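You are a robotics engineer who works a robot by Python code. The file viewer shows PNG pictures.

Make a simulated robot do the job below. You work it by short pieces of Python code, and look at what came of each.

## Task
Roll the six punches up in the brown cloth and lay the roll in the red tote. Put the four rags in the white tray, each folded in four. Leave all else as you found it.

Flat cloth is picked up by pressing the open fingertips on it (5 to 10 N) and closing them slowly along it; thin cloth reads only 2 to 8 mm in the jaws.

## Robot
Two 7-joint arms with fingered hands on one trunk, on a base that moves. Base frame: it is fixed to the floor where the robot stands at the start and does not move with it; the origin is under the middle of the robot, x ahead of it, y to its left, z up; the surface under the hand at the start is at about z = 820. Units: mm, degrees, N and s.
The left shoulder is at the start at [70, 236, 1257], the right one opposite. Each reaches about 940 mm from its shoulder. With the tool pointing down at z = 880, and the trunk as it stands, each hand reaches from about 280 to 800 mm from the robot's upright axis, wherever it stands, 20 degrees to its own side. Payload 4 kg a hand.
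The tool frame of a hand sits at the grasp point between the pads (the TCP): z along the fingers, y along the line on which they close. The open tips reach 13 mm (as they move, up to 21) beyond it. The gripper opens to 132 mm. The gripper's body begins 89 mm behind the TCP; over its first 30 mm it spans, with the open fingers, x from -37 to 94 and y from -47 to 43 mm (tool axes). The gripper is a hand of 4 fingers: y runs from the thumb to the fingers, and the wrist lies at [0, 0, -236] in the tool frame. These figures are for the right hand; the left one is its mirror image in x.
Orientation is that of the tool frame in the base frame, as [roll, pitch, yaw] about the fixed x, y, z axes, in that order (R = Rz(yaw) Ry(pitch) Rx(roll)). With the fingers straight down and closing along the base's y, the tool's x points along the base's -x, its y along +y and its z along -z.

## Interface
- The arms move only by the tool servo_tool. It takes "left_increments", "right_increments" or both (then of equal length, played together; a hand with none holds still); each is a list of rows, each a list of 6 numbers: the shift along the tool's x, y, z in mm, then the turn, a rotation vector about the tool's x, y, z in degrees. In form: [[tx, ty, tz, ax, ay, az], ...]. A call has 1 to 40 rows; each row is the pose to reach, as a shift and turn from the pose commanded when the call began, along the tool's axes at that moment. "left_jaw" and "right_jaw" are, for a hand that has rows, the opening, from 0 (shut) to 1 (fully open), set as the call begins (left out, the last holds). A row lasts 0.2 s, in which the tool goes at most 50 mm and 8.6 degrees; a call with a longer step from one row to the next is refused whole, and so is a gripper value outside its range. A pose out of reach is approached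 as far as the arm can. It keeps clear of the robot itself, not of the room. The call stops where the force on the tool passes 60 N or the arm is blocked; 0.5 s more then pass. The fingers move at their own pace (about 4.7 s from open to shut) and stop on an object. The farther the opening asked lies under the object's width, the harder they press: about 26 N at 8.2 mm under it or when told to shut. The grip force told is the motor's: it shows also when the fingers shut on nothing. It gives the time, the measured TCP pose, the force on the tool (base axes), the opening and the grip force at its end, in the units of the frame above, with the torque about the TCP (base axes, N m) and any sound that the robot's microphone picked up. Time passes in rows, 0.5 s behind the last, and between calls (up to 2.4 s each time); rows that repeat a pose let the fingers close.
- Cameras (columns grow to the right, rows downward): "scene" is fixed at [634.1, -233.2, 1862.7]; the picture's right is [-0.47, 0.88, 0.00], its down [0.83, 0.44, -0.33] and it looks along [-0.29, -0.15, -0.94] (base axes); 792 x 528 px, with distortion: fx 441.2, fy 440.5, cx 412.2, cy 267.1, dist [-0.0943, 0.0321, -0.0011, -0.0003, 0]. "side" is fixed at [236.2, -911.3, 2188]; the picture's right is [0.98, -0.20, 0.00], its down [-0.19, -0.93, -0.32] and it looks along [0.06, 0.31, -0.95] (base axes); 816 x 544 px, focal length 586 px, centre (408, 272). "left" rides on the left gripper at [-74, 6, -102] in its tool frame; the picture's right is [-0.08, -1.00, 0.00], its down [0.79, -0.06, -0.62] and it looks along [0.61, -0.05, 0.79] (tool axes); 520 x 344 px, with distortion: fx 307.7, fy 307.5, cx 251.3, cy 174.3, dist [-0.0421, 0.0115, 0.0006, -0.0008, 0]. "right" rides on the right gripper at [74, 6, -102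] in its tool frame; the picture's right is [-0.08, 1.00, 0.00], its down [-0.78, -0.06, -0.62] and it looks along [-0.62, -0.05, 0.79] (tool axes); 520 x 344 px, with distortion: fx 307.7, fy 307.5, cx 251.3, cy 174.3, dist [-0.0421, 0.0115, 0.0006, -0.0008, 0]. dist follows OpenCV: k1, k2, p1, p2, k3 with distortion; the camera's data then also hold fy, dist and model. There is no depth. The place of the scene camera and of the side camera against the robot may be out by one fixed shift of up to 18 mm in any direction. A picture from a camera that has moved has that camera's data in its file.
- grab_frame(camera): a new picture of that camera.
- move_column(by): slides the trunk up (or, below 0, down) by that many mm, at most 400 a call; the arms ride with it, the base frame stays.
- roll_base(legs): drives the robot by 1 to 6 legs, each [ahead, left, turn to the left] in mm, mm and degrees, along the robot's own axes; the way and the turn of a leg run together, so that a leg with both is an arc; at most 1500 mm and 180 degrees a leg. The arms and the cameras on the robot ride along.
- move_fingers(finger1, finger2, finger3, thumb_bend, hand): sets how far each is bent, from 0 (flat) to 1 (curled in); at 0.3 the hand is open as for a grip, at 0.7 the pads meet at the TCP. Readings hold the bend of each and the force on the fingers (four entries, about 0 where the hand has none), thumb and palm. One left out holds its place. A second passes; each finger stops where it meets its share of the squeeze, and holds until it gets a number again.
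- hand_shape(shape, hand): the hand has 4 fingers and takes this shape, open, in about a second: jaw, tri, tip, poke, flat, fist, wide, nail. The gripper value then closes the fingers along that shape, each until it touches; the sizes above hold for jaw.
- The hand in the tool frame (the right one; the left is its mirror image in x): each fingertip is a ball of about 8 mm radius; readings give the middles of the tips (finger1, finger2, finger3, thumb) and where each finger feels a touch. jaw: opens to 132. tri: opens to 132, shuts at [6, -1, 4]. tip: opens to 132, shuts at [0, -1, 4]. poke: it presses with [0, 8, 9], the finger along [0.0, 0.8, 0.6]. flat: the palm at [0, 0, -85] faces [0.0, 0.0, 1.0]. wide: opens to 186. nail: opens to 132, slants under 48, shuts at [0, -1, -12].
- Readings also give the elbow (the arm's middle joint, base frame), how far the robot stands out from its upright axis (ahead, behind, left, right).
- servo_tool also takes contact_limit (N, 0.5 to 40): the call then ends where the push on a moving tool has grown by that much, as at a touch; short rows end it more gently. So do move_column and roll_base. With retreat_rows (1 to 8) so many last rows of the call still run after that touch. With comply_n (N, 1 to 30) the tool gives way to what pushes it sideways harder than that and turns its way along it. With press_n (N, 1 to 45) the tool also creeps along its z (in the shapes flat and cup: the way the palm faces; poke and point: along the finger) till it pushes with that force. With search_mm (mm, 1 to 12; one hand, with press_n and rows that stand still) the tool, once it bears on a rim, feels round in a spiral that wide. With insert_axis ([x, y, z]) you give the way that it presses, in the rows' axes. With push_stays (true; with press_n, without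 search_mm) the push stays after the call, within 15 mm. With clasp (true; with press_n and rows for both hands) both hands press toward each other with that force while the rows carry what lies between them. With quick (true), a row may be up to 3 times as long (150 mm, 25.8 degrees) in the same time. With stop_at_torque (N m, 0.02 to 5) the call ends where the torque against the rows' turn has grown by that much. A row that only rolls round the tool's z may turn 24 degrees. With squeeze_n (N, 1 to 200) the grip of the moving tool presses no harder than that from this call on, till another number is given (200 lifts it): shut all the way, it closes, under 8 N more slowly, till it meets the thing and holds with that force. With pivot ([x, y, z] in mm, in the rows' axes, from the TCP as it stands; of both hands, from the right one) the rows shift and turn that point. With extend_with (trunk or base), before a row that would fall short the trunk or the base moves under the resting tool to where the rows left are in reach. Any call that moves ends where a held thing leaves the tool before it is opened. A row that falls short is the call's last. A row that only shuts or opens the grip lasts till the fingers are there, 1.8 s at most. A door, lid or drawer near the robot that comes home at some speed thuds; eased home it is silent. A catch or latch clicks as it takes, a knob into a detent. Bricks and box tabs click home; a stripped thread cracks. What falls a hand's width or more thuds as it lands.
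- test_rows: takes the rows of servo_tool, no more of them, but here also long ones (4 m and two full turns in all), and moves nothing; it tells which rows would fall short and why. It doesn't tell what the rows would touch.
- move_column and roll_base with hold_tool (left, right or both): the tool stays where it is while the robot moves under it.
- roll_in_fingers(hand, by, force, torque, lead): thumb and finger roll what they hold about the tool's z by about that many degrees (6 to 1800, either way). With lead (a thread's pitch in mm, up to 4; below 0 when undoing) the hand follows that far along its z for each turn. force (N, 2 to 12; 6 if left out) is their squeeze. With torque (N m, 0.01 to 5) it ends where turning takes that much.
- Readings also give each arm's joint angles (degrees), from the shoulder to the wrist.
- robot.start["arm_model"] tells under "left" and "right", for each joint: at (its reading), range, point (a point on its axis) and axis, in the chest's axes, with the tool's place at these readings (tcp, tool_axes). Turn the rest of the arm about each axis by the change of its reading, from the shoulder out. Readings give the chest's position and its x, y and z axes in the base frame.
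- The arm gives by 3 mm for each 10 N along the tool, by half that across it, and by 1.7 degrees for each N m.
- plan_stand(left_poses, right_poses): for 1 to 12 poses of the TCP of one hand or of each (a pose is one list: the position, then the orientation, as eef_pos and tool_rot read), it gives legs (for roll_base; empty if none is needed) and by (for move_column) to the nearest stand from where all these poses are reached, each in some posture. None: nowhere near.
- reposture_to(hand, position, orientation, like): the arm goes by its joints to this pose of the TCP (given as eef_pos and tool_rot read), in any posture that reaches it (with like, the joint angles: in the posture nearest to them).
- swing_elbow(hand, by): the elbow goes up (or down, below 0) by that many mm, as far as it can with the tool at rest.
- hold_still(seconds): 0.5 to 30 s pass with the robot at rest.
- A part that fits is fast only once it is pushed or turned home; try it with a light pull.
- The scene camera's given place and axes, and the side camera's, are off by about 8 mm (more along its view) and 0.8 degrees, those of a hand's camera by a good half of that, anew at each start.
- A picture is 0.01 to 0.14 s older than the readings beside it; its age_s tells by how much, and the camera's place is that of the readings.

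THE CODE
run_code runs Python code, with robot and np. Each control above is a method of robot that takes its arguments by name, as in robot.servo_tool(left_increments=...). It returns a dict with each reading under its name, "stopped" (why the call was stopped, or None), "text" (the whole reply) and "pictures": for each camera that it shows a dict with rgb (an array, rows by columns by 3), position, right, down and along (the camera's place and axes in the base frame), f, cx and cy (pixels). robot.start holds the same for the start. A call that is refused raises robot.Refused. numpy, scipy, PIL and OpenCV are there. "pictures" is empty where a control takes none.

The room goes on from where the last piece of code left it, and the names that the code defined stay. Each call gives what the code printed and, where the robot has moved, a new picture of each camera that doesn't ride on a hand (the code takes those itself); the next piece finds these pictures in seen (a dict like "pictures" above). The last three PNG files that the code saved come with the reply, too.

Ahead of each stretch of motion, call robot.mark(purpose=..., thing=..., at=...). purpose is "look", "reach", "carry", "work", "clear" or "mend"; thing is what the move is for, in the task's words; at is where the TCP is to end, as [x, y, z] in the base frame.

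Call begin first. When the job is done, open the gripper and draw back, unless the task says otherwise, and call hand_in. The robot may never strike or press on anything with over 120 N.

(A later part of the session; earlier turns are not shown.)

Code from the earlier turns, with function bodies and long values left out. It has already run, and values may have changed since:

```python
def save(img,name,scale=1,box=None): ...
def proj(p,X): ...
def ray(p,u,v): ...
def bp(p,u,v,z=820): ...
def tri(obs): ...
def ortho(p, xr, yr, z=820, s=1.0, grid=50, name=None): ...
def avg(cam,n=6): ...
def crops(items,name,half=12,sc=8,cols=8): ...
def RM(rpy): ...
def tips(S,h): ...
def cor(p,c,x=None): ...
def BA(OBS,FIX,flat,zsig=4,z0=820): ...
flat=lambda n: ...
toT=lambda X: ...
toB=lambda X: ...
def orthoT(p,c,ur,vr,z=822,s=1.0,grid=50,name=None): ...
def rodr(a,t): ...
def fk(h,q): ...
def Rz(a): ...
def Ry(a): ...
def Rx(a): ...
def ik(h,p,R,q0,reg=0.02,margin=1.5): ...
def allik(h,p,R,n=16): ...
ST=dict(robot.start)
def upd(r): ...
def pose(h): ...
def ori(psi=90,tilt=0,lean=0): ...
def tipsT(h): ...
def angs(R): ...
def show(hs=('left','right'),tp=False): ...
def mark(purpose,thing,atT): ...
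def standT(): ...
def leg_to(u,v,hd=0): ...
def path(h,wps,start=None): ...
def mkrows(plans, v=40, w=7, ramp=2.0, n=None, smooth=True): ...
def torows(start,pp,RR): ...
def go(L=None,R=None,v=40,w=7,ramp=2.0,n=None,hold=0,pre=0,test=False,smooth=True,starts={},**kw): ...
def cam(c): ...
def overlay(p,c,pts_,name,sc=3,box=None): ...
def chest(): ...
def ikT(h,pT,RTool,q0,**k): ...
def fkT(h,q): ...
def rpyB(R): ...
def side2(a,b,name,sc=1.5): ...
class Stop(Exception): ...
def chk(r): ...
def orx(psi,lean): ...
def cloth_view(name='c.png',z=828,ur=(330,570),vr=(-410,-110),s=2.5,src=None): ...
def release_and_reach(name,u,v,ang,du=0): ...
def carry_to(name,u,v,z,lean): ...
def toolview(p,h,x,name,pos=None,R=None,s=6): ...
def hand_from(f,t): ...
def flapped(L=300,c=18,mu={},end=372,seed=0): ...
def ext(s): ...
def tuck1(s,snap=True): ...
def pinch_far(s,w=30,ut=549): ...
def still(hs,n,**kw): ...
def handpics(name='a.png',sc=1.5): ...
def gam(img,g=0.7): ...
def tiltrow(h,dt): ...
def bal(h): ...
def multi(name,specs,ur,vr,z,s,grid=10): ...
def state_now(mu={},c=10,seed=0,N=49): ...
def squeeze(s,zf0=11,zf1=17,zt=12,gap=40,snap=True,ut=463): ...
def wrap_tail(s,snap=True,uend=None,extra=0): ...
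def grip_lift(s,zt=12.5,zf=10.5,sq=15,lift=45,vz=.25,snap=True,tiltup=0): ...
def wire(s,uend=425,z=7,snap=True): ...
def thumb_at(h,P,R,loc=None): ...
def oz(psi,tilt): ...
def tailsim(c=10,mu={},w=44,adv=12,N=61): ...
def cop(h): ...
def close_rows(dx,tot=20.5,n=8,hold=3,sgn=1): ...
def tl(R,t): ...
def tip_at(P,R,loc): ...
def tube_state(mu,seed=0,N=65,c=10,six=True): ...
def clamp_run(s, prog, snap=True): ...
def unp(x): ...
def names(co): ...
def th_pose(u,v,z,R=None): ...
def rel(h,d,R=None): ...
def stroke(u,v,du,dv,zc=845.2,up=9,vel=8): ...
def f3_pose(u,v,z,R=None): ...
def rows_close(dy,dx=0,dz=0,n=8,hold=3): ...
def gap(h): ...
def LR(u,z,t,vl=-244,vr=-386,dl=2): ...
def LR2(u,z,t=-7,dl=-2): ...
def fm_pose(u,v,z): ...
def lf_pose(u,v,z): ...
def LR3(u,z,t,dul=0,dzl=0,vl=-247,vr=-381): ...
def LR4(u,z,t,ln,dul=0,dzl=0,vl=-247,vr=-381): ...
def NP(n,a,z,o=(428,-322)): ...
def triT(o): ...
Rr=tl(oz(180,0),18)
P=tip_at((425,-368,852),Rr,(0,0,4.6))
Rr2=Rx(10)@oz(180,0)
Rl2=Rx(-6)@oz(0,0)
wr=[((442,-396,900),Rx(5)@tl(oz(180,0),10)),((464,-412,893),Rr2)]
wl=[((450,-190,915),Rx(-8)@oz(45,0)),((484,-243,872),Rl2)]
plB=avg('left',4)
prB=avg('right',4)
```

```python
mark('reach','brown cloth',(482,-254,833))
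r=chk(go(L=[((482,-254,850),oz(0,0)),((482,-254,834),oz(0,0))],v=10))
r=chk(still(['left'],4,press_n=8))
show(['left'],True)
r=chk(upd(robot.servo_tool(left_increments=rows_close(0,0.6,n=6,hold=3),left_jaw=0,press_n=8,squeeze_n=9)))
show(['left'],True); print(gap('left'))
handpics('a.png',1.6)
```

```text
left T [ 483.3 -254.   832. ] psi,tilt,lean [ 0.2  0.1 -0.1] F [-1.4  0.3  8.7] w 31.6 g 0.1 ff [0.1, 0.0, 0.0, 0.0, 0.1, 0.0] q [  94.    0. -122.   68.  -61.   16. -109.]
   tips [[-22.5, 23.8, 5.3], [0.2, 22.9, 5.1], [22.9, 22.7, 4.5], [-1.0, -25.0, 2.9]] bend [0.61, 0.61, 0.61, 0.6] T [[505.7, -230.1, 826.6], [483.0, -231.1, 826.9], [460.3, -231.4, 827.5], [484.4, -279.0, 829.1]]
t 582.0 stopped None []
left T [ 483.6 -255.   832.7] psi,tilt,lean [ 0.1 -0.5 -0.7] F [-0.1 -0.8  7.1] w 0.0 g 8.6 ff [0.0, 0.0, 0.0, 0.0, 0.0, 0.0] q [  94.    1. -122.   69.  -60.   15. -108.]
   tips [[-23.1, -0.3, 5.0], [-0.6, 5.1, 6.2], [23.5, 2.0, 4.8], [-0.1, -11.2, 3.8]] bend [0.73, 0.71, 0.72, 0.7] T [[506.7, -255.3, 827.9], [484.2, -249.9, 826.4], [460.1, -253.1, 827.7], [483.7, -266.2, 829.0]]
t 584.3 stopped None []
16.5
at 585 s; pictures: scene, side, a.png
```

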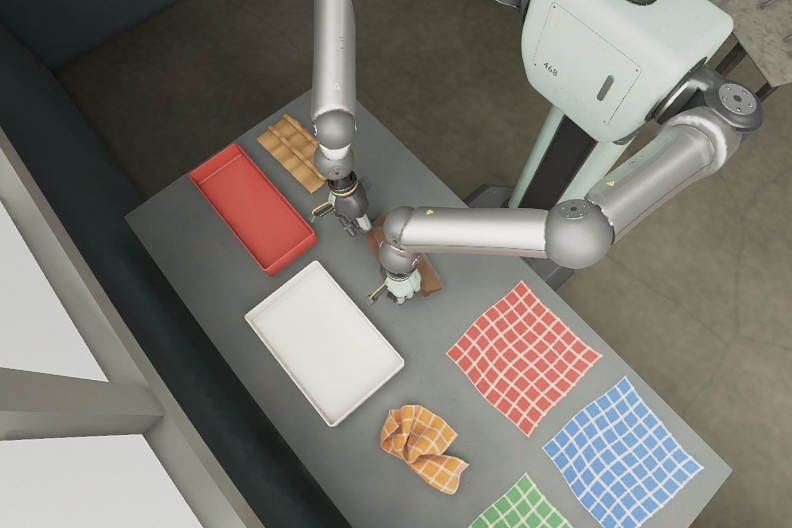

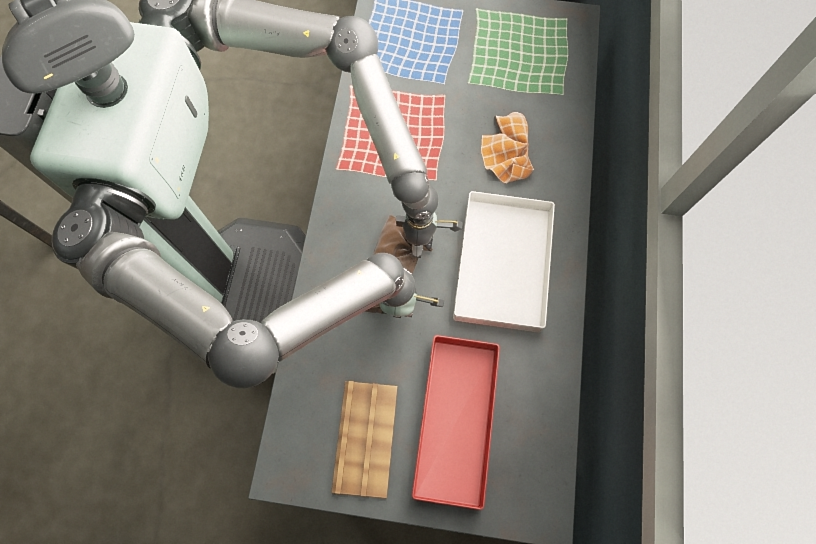

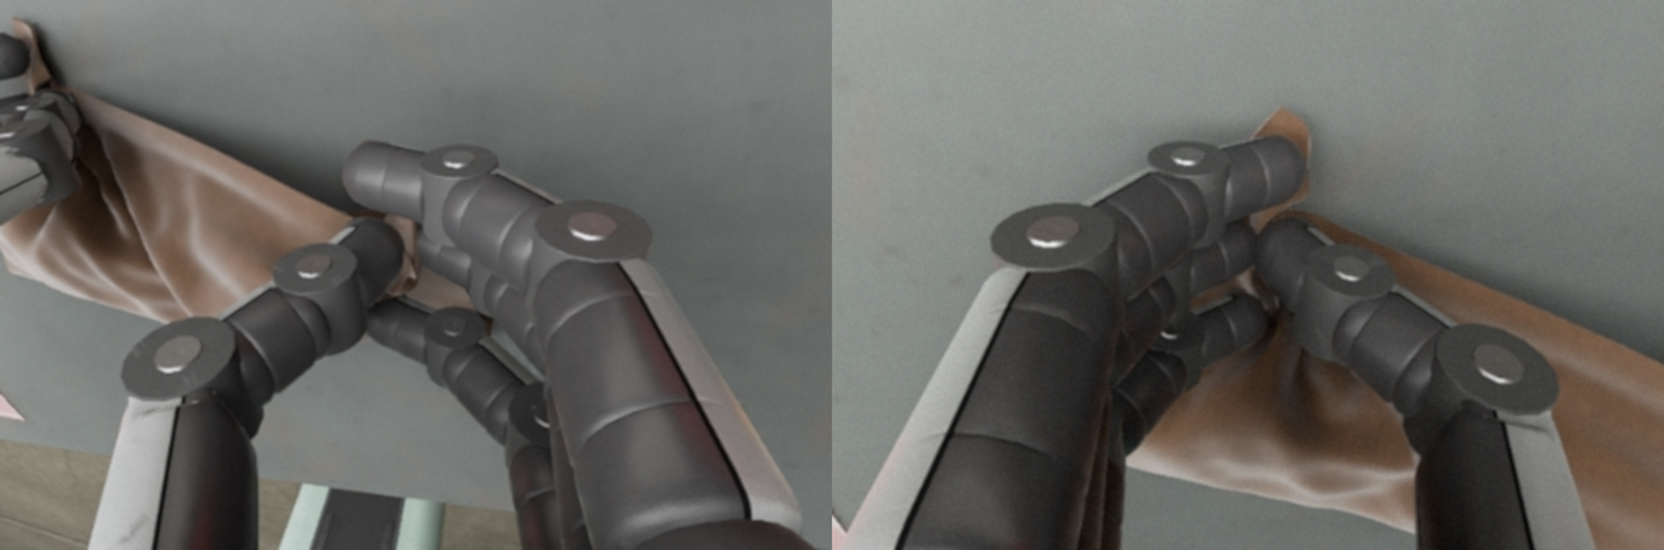

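```python
mark('work','brown cloth',(496,-393,838))
wl=[((484,-246,862),Rx(-3)@oz(0,0)),((493,-232,858),Rx(-3)@oz(0,0)),((495,-231,838),Rx(-3)@oz(0,0))]
wr=[((476,-404,880),Rx(8)@oz(180,0)),((493,-393,860),Rx(4)@oz(180,0)),((495,-393,840),Rx(3)@oz(180,0))]
r=chk(go(L=wl,R=wr,v=8,hold=1,squeeze_n=11))
show(); print(gap('left'),gap('right'))
plB=avg('left',4); prB=avg('right',4); psB=avg('scene',4); pdB=avg('side',4)
handpics('a.png',1.6)
multi('c.png',[(psB,'scene'),(pdB,'side')],(350,540),(-460,-160),828,3.0,grid=10)
```

```text
left T [ 493.7 -230.1  834.8] psi,tilt,lean [ 0.1  0.3 -3. ] F [-0.  -0.2  0.5] w 0.0 g 10.6 ff [0.0, 0.0, 0.1, 0.0, 0.0, 0.0] q [  95.    5. -122.   70.  -58.   16. -112.]
right T [ 495.3 -393.3  839.7] psi,tilt,lean [180.    0.2   2.7] F [-0.7  0.7  0.8] w 0.0 g 10.6 ff [0.1, 0.0, 0.0, 0.0, 0.0, 0.0] q [  99.   18. -127.   79.  -55.   16. -117.]
t 587.5 stopped None []
12.9 17.8
at 587 s; pictures: scene, side, a.png, c.png
```

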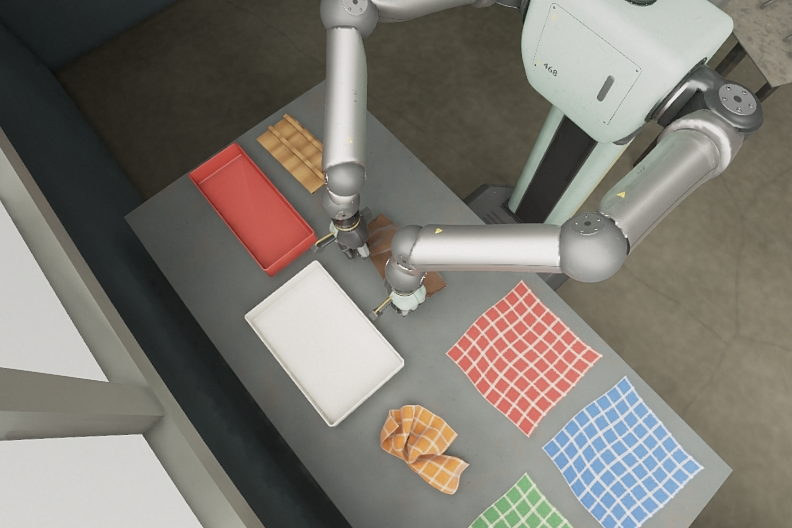

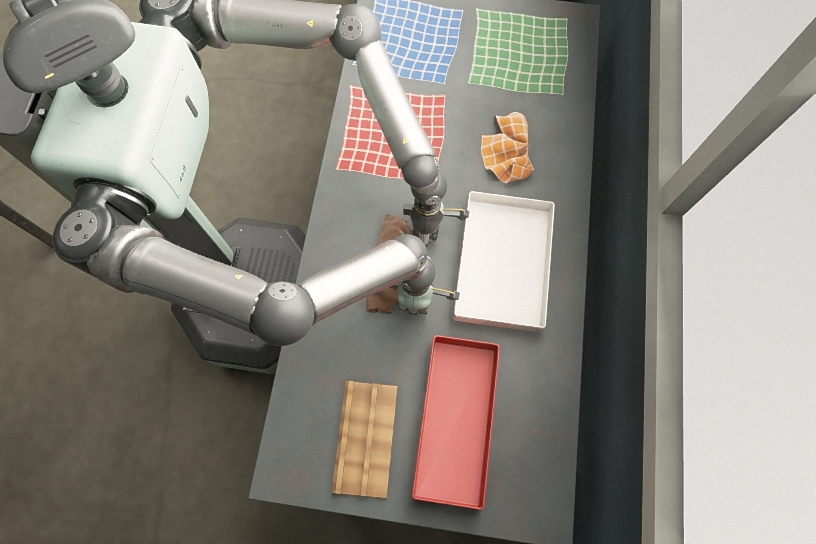

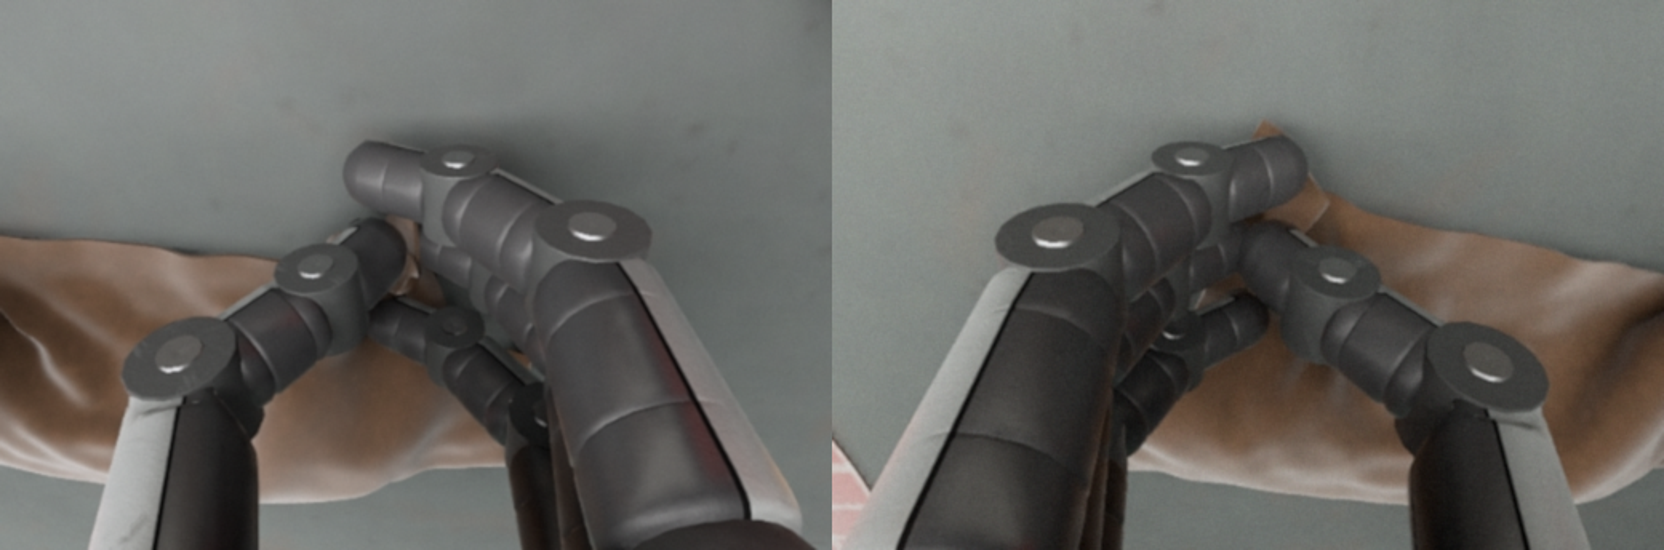

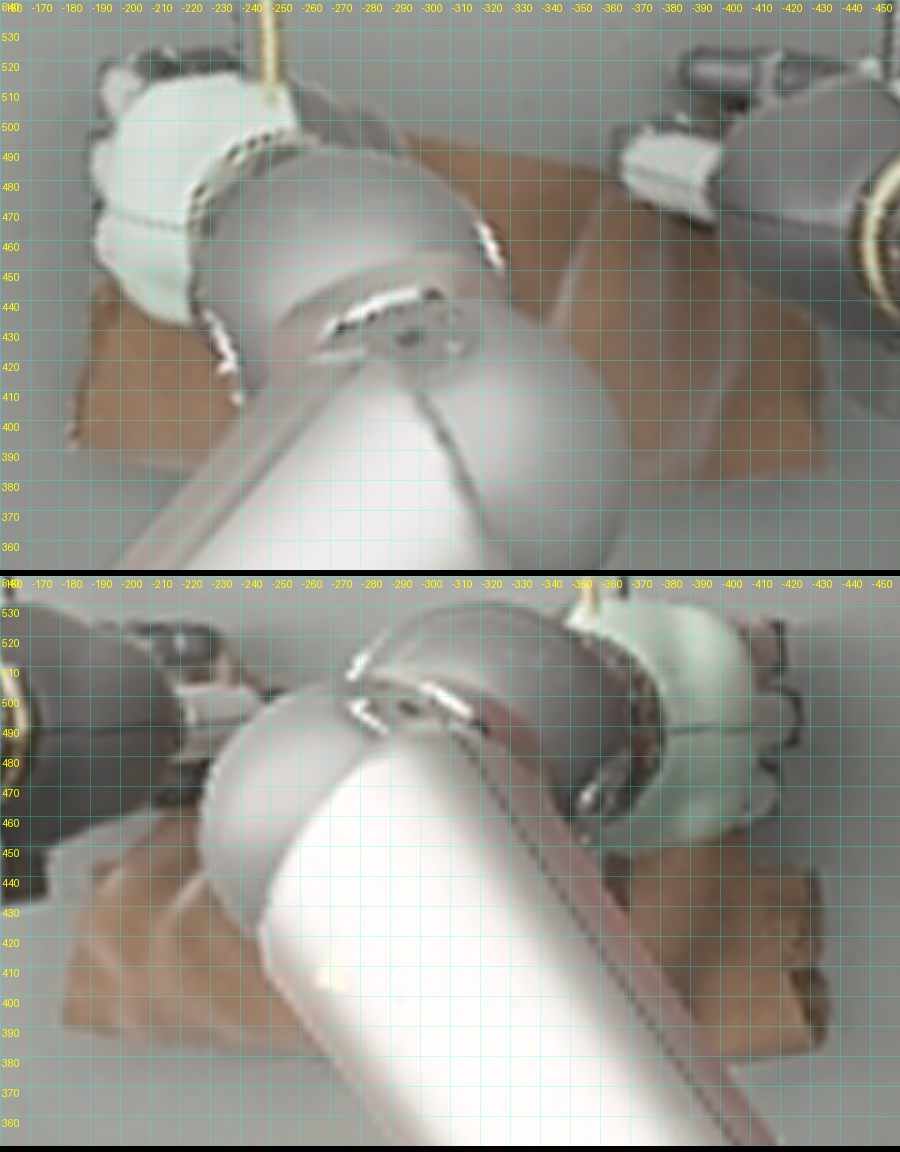

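```python
mark('clear','brown cloth',(495,-412,880))
r=chk(go(L=[((494,-222,846),Rx(-3)@oz(0,0))],R=[((496,-410,838),Rx(3)@oz(180,0))],n=6,right_jaw=0.30,left_jaw=0.3))
mark('reach','roll of punches',(440,-318,895))
wl=[((490,-205,880),Rx(-5)@oz(5,0)),((455,-160,905),ori(50,0,-8)),((420,-140,915),ori(90,0,-10))]
wr=[((494,-412,878),Rx(3)@oz(176,0)),((465,-365,900),oz(135,0)),((438,-318,895),oz(90,3))]
r=chk(go(L=wl,R=wr,v=25,right_jaw=0.7,left_jaw=0.4))
show()
plB=avg('left',4); prB=avg('right',4); psB=avg('scene',4); pdB=avg('side',4)
handpics('a.png',1.6)
save(gam(plB['rgb'],.7),'b.png',5,box=(170,100,400,310))
multi('c.png',[(psB,'scene'),(pdB,'side'),(prB,'right')],(350,540),(-460,-160),826,3.0,grid=10)
```

```text
left T [ 419.5 -139.7  915. ] psi,tilt,lean [ 90.   -0.2 -10.1] F [ 0.  -0.3  0.4] w 52.4 g 0.1 ff [0.0, 0.0, 0.0, 0.0, 0.0, 0.0] q [  94.   36. -102.  102.  -71.    5.  -23.]
right T [ 438.1 -317.   895.3] psi,tilt,lean [89.9  3.1 -0.1] F [-0.1  0.7  0.5] w 91.1 g 0.1 ff [0.0, 0.1, 0.0, 0.0, 0.0, 0.1] q [  98.   14. -111.   86.  -72.   12.  -18.]
t 593.5 stopped None []
at 594 s; pictures: scene, side, a.png, b.png, c.png
```

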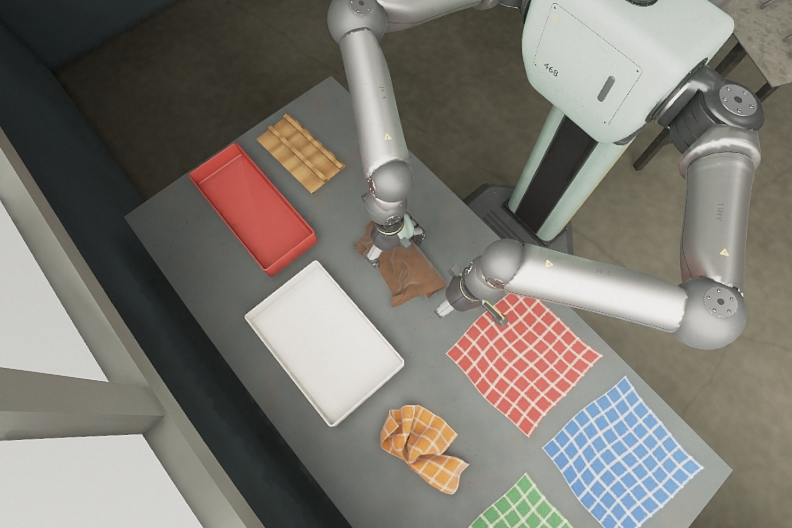

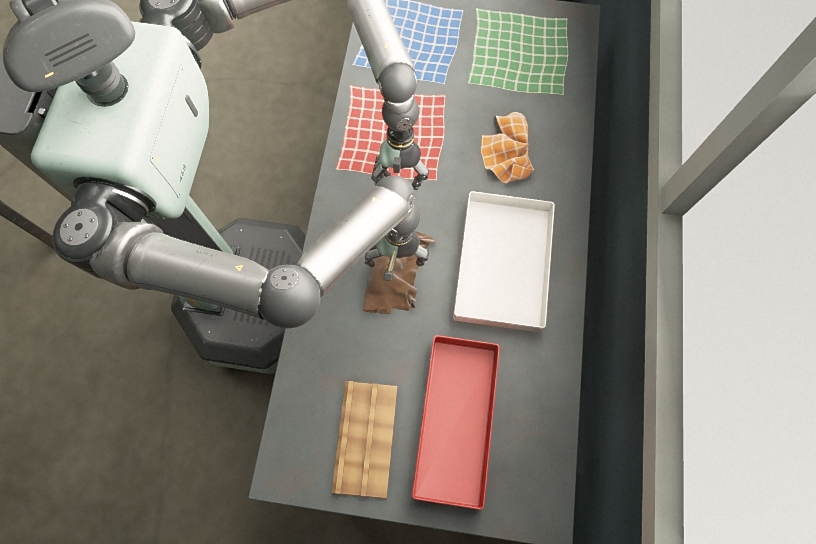

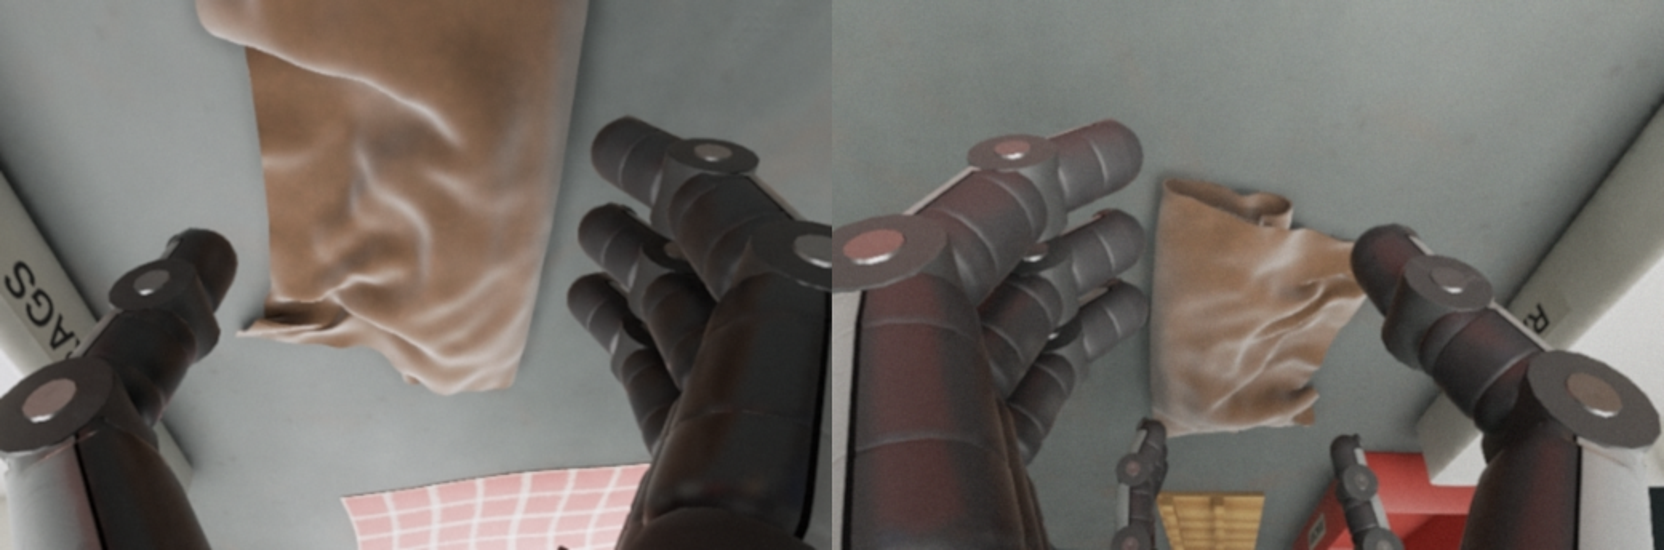

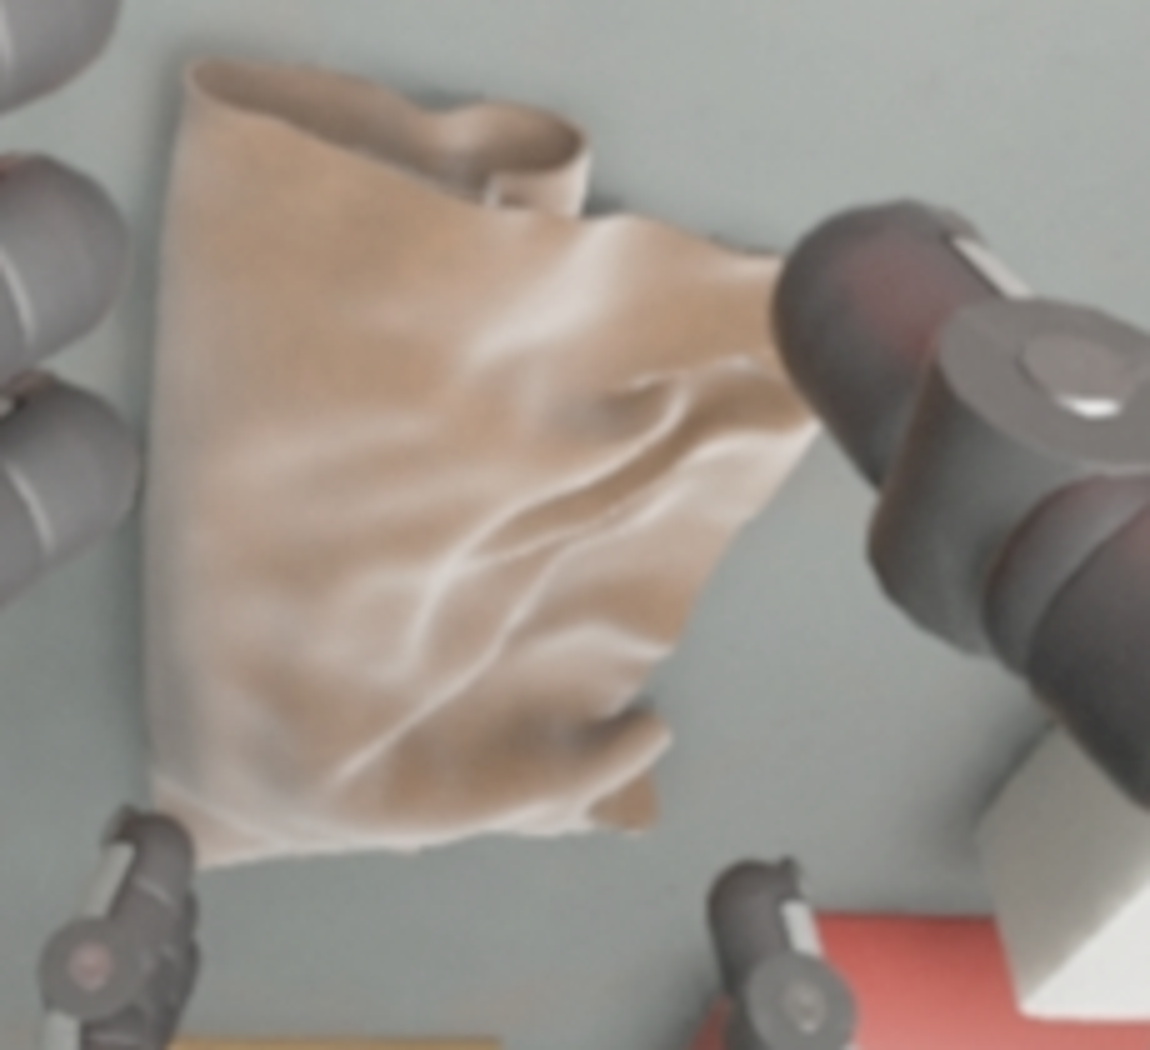

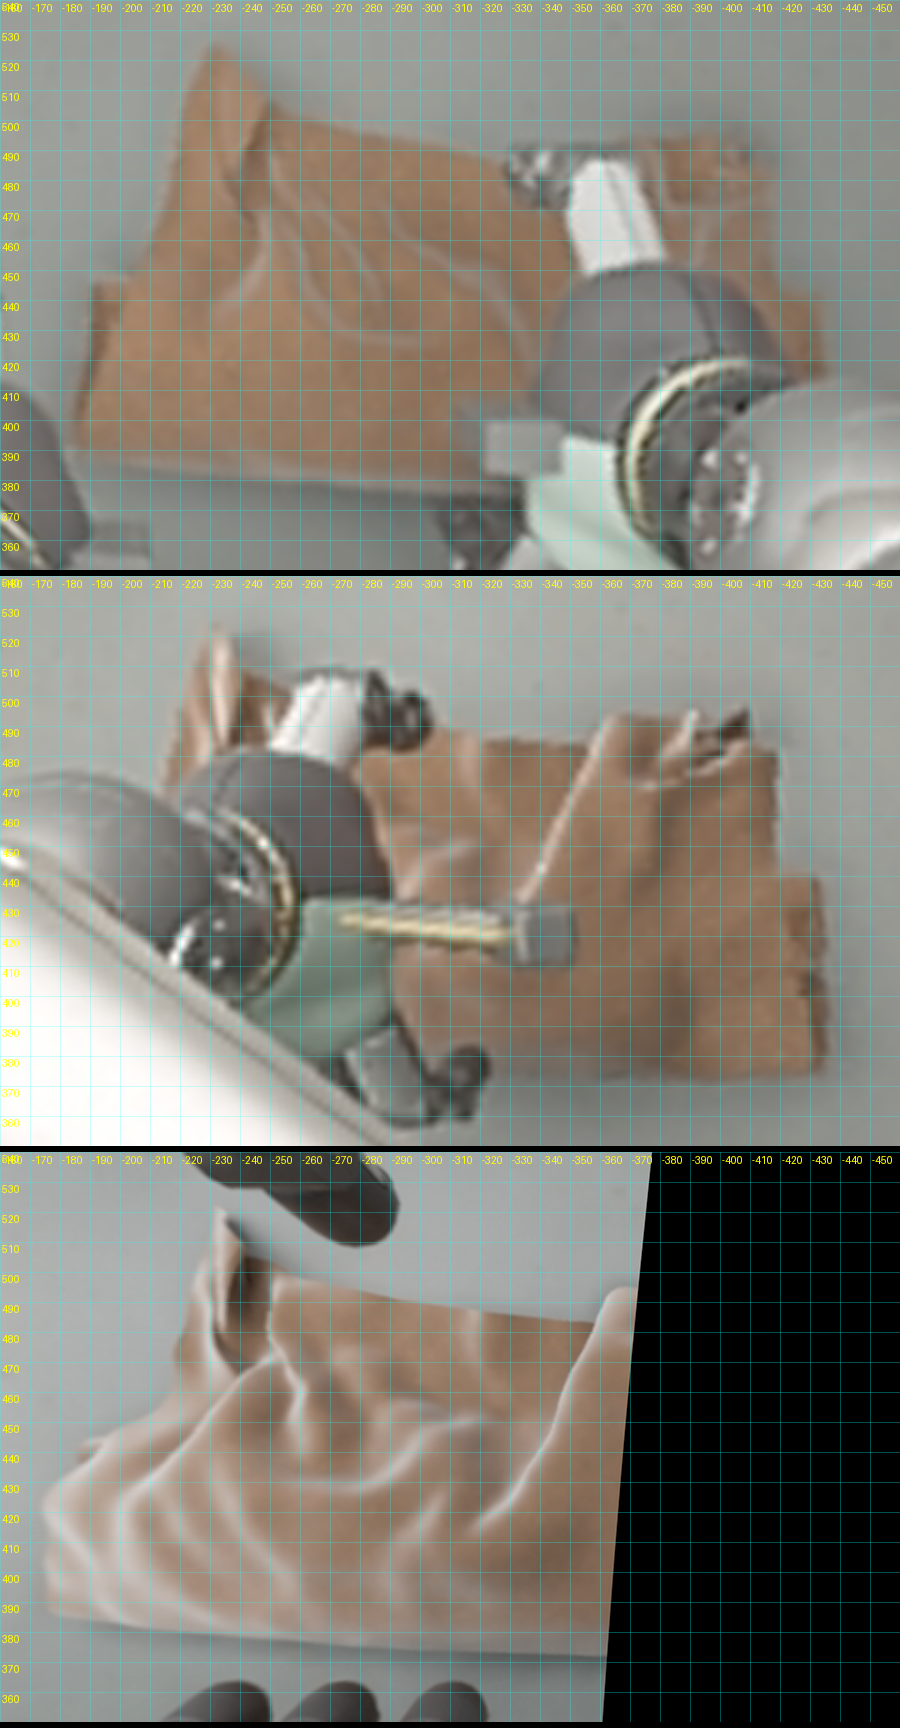

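```python
Rg=oz(87.5,1.5)
mark('reach','roll of punches',(406,-318,834))
r=chk(go(R=[((410,-318,880),Rg),((407,-318,862),Rg)],n=5,right_jaw=0.54))
r=chk(go(R=[((406.5,-318,835),Rg)],v=8))
r=chk(still(['right'],3,press_n=4))
show(['right'],True)
r=chk(still(['right'],8,right_jaw=0,squeeze_n=24,press_n=4))
show(['right'],True); print(gap('right'),cop('right'))
handpics('hp.png',1.5)
```

```text
right T [ 407.5 -318.   834.4] psi,tilt,lean [87.4  1.1  0. ] F [-0.4  0.6  3.4] w 71.4 g 0.1 ff [0.0, 0.0, 0.1, 0.0, 0.0, 0.0] q [  94.   15. -116.   92.  -65.    4.  -11.]
   tips [[23.7, 44.0, 5.9], [0.1, 42.9, 5.6], [-23.2, 43.7, 5.0], [-0.5, -45.7, 4.6]] bend [0.48, 0.49, 0.48, 0.48] T [[362.4, -339.6, 829.3], [364.5, -316.1, 829.6], [364.8, -292.8, 830.2], [453.1, -319.5, 828.9]]
t 597.3 stopped None []
right T [ 406.4 -317.6  836.5] psi,tilt,lean [87.4  1.7  0.2] F [-1.4  1.   4.3] w 47.9 g 24.0 ff [1.2, 0.5, 0.5, 0.1, 3.2, 0.1] q [  94.   15. -116.   92.  -65.    5.  -11.]
   tips [[23.5, 17.2, 4.6], [-0.3, 17.7, 5.4], [-22.8, 17.9, 4.3], [0.3, -50.1, 2.5]] bend [0.65, 0.64, 0.64, 0.47] T [[388.0, -340.3, 832.4], [388.6, -316.5, 831.6], [389.4, -294.0, 832.8], [456.4, -320.2, 832.5]]
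t 602.9 stopped None []
67.9 [23.7 27.2]
at 604 s; pictures: scene, side, hp.png
```

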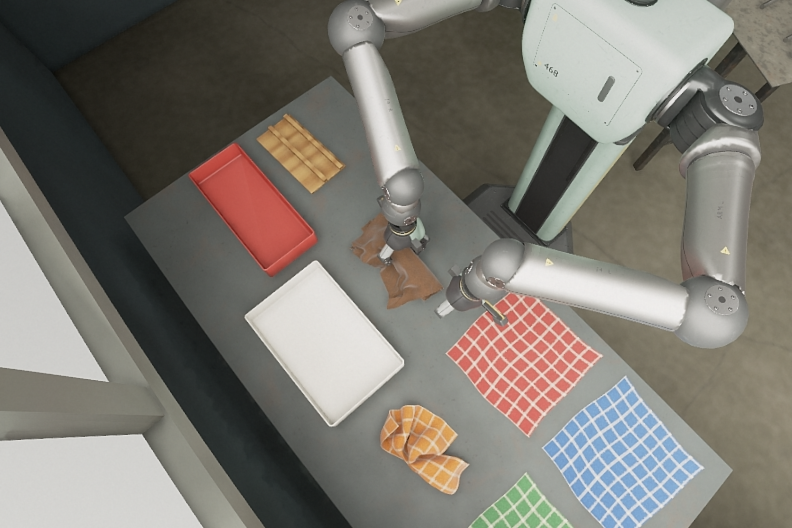

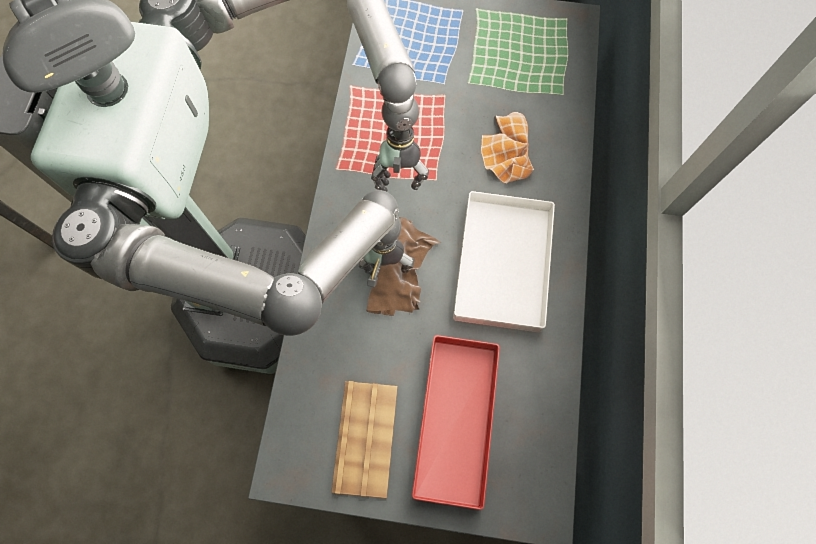

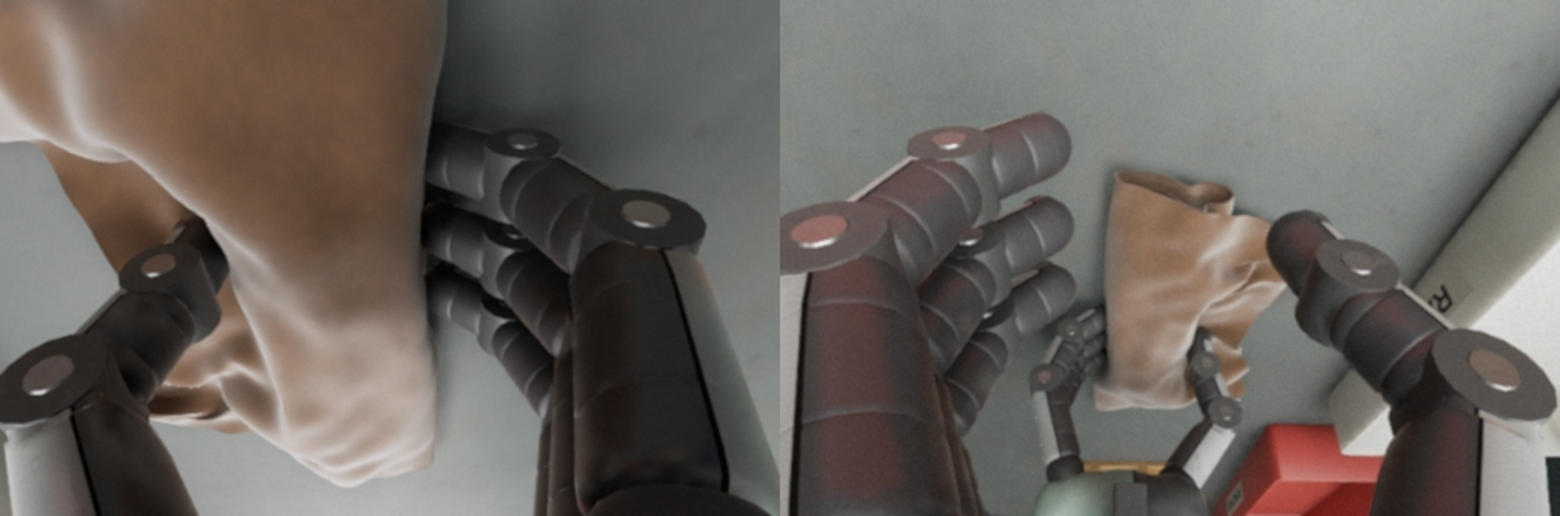

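```python
r=chk(still(['right'],6,right_jaw=0.40,press_n=12))
show(['right'],True); print(gap('right'),cop('right'))
r=chk(still(['right'],6,right_jaw=0.0,squeeze_n=22,press_n=15))
show(['right'],True); print(gap('right'),cop('right'))
handpics('hp.png',1.5)
```

```text
right T [ 406.6 -317.9  834. ] psi,tilt,lean [87.4  0.9 -0.1] F [-2.8  0.2 12.5] w 53.4 g 2.0 ff [2.6, 0.3, 0.0, 0.1, 0.0, 0.1] q [  94.   15. -116.   92.  -65.    4.  -11.]
   tips [[22.9, 34.4, 5.2], [0.5, 33.6, 4.7], [-22.8, 33.4, 4.4], [0.1, -38.6, 2.6]] bend [0.54, 0.55, 0.55, 0.52] T [[371.1, -339.2, 829.4], [373.0, -316.8, 829.8], [374.2, -293.6, 830.1], [445.1, -319.7, 830.8]]
t 608.7 stopped None []
72.2 [ 16.9 -23.2]
right T [ 406.9 -317.8  833.6] psi,tilt,lean [87.3  1.  -0.1] F [-2.9 -0.5 14.9] w 52.7 g 21.3 ff [2.4, 0.8, 0.3, 0.0, 0.3, 0.1] q [  94.   15. -116.   92.  -65.    4.  -11.]
   tips [[23.1, 32.9, 5.0], [-0.9, 34.0, 4.6], [-22.5, 32.2, 4.8], [-0.6, -37.0, 3.1]] bend [0.55, 0.55, 0.55, 0.52] T [[372.9, -339.3, 829.2], [372.9, -315.3, 829.6], [375.7, -293.8, 829.3], [443.8, -318.9, 829.9]]
t 610.2 stopped None []
71.0 [ 11.4 -15.8]
at 610 s; pictures: scene, side, hp.png
```

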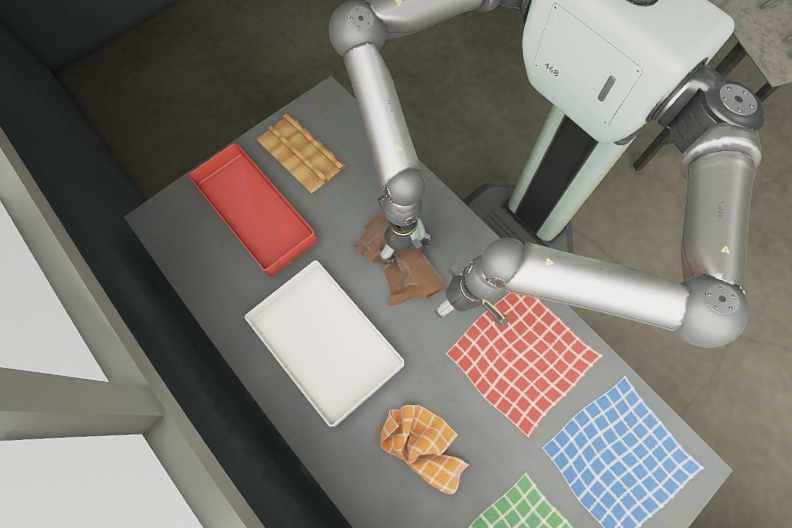

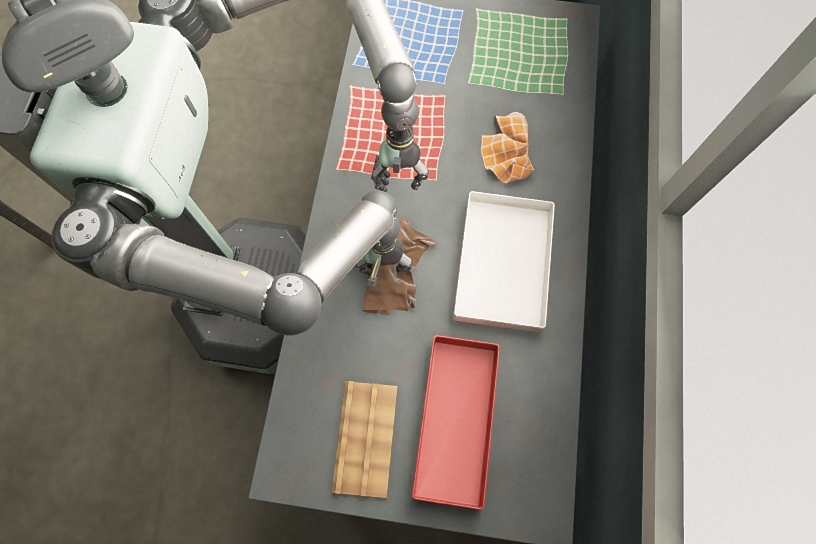

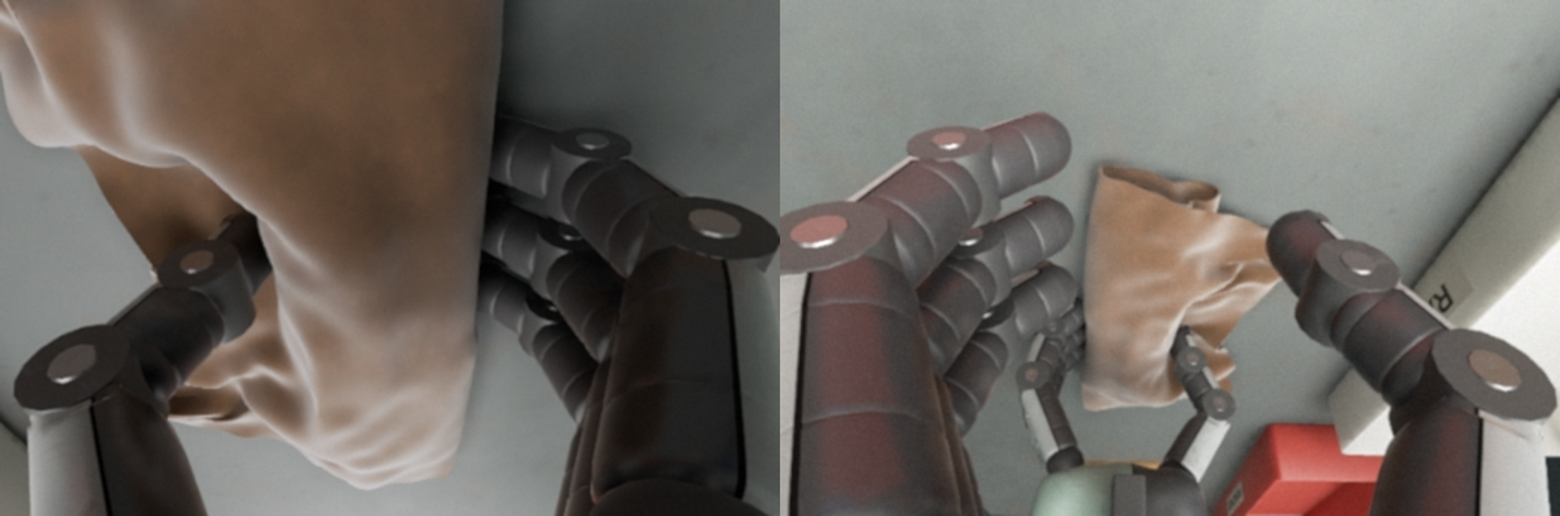

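```python
mark('carry','roll of punches',(407,-318,846))
p,R=pose('right')
rows=[[0,0,-d,0,0,0] for d in (2,4,6,8,8,8)]
r=chk(upd(robot.servo_tool(right_increments=rows)))
show(['right'],True); print(gap('right'))
if toT(ST['right_force'])[2]<-1.5 and gap('right')>55:
    r=chk(upd(robot.servo_tool(right_increments=[[0,0,-d,0,0,0] for d in (2,4,6,8,8,8)])))
    show(['right'],True); print(gap('right'),toT(ST['right_ft_torque']))
handpics('hp.png',1.5)
```

```text
right T [ 407.  -318.1  834.2] psi,tilt,lean [87.4  1.4  0.1] F [-0.1  1.  -2.8] w 52.4 g 22.1 ff [0.1, 0.1, 0.0, 0.0, 0.7, 0.1] q [  94.   15. -116.   92.  -65.    4.  -11.]
   tips [[23.4, 32.2, 5.6], [-0.4, 32.3, 4.5], [-22.5, 32.2, 4.8], [-0.6, -37.0, 3.1]] bend [0.55, 0.55, 0.55, 0.52] T [[373.7, -340.0, 829.4], [374.7, -316.3, 830.5], [375.8, -294.2, 830.2], [443.9, -319.2, 830.2]]
t 611.5 stopped None []
69.3
right T [ 407.1 -317.2  846.7] psi,tilt,lean [87.4  1.2  0.2] F [-1.4  1.1  6.6] w 42.2 g 7.9 ff [0.0, 0.0, 0.1, 0.0, 0.1, 0.1] q [  95.   15. -115.   93.  -66.    5.  -10.]
   tips [[23.0, 26.3, 4.8], [0.8, 27.1, 5.4], [-23.2, 27.4, 4.8], [0.2, -31.9, 3.5]] bend [0.59, 0.58, 0.58, 0.56] T [[379.7, -338.9, 842.4], [379.9, -316.7, 841.9], [380.7, -292.7, 842.5], [438.9, -318.8, 842.5]]
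t 613.4 stopped None []
59.0 [-0.13435736 -0.0696283   0.01      ]
at 613 s; pictures: scene, side, hp.png
```

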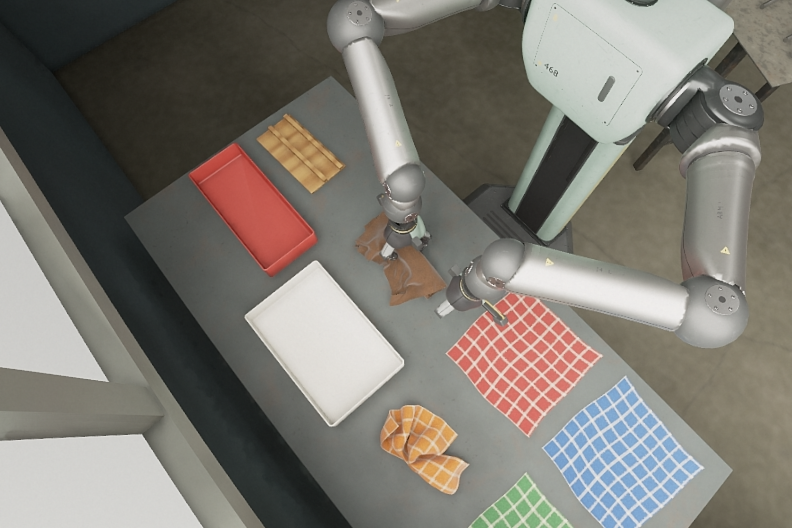

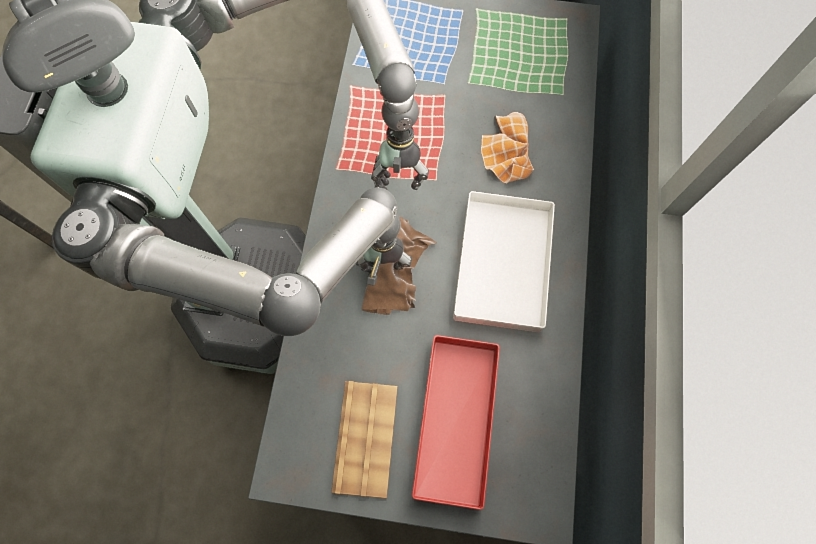

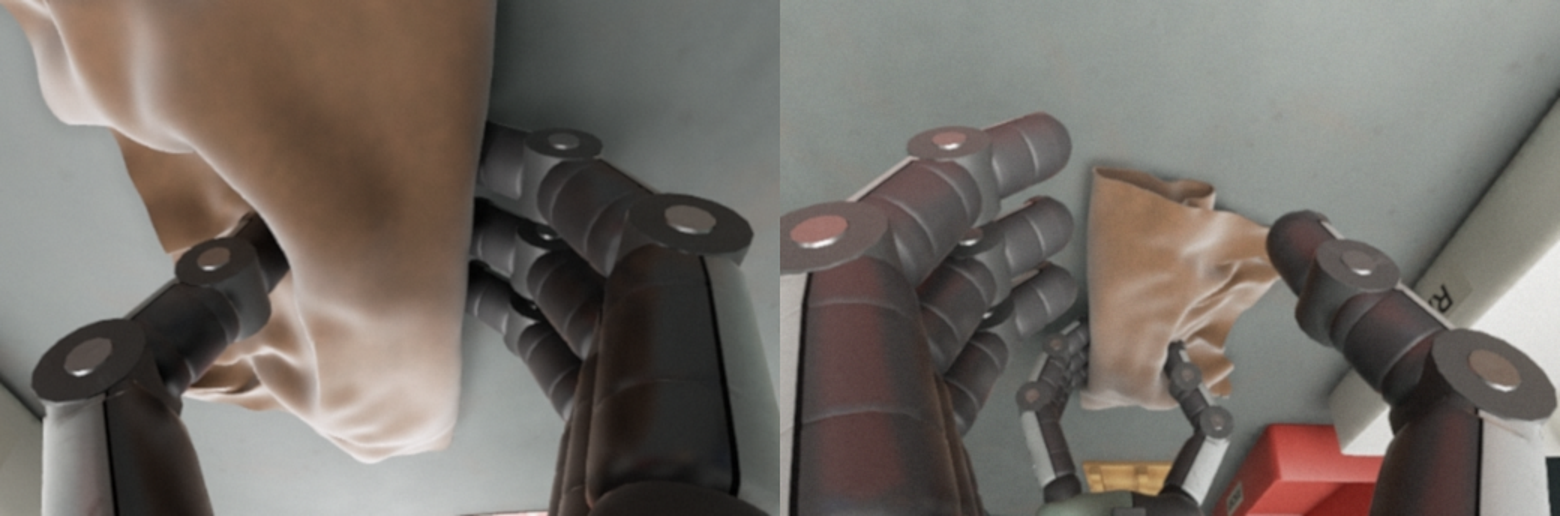

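```python
mark('mend','roll of punches',(409,-319,868))
r=chk(go(R=[((408,-317.5,848),Rg)],n=4,right_jaw=0.50))
wp=[((408,-318,880),oz(95,0)),((409,-319,888),oz(135,0)),((409,-319,876),oz(178,0))]
r=chk(go(R=wp,v=20,right_jaw=0.33))
show(['right'],True)
plB=avg('left',6); prB=avg('right',4); pdB=avg('side',6)
handpics('a.png',1.6)
save(gam(plB['rgb'],.6),'b.png',6,box=(170,110,380,300))
multi('c.png',[(plB,'left'),(prB,'right')],(350,520),(-460,-160),845,3.0,grid=10)
```

```text
right T [ 409.5 -318.4  876.1] psi,tilt,lean [177.9   0.1  -0.2] F [-0.2  0.8  0.7] w 42.8 g 0.1 ff [0.0, 0.0, 0.0, 0.0, 0.0, 0.1] q [ 106.   12. -126.   98.  -56.   12.  -94.]
   tips [[22.8, 29.4, 4.8], [-0.2, 30.0, 5.0], [-22.6, 30.4, 6.0], [-0.5, -31.1, 3.6]] bend [0.57, 0.57, 0.56, 0.57] T [[431.2, -348.7, 871.4], [408.2, -348.4, 871.2], [385.8, -348.0, 870.2], [410.1, -287.3, 872.4]]
t 619.6 stopped None []
at 620 s; pictures: scene, side, a.png, b.png, c.png
```

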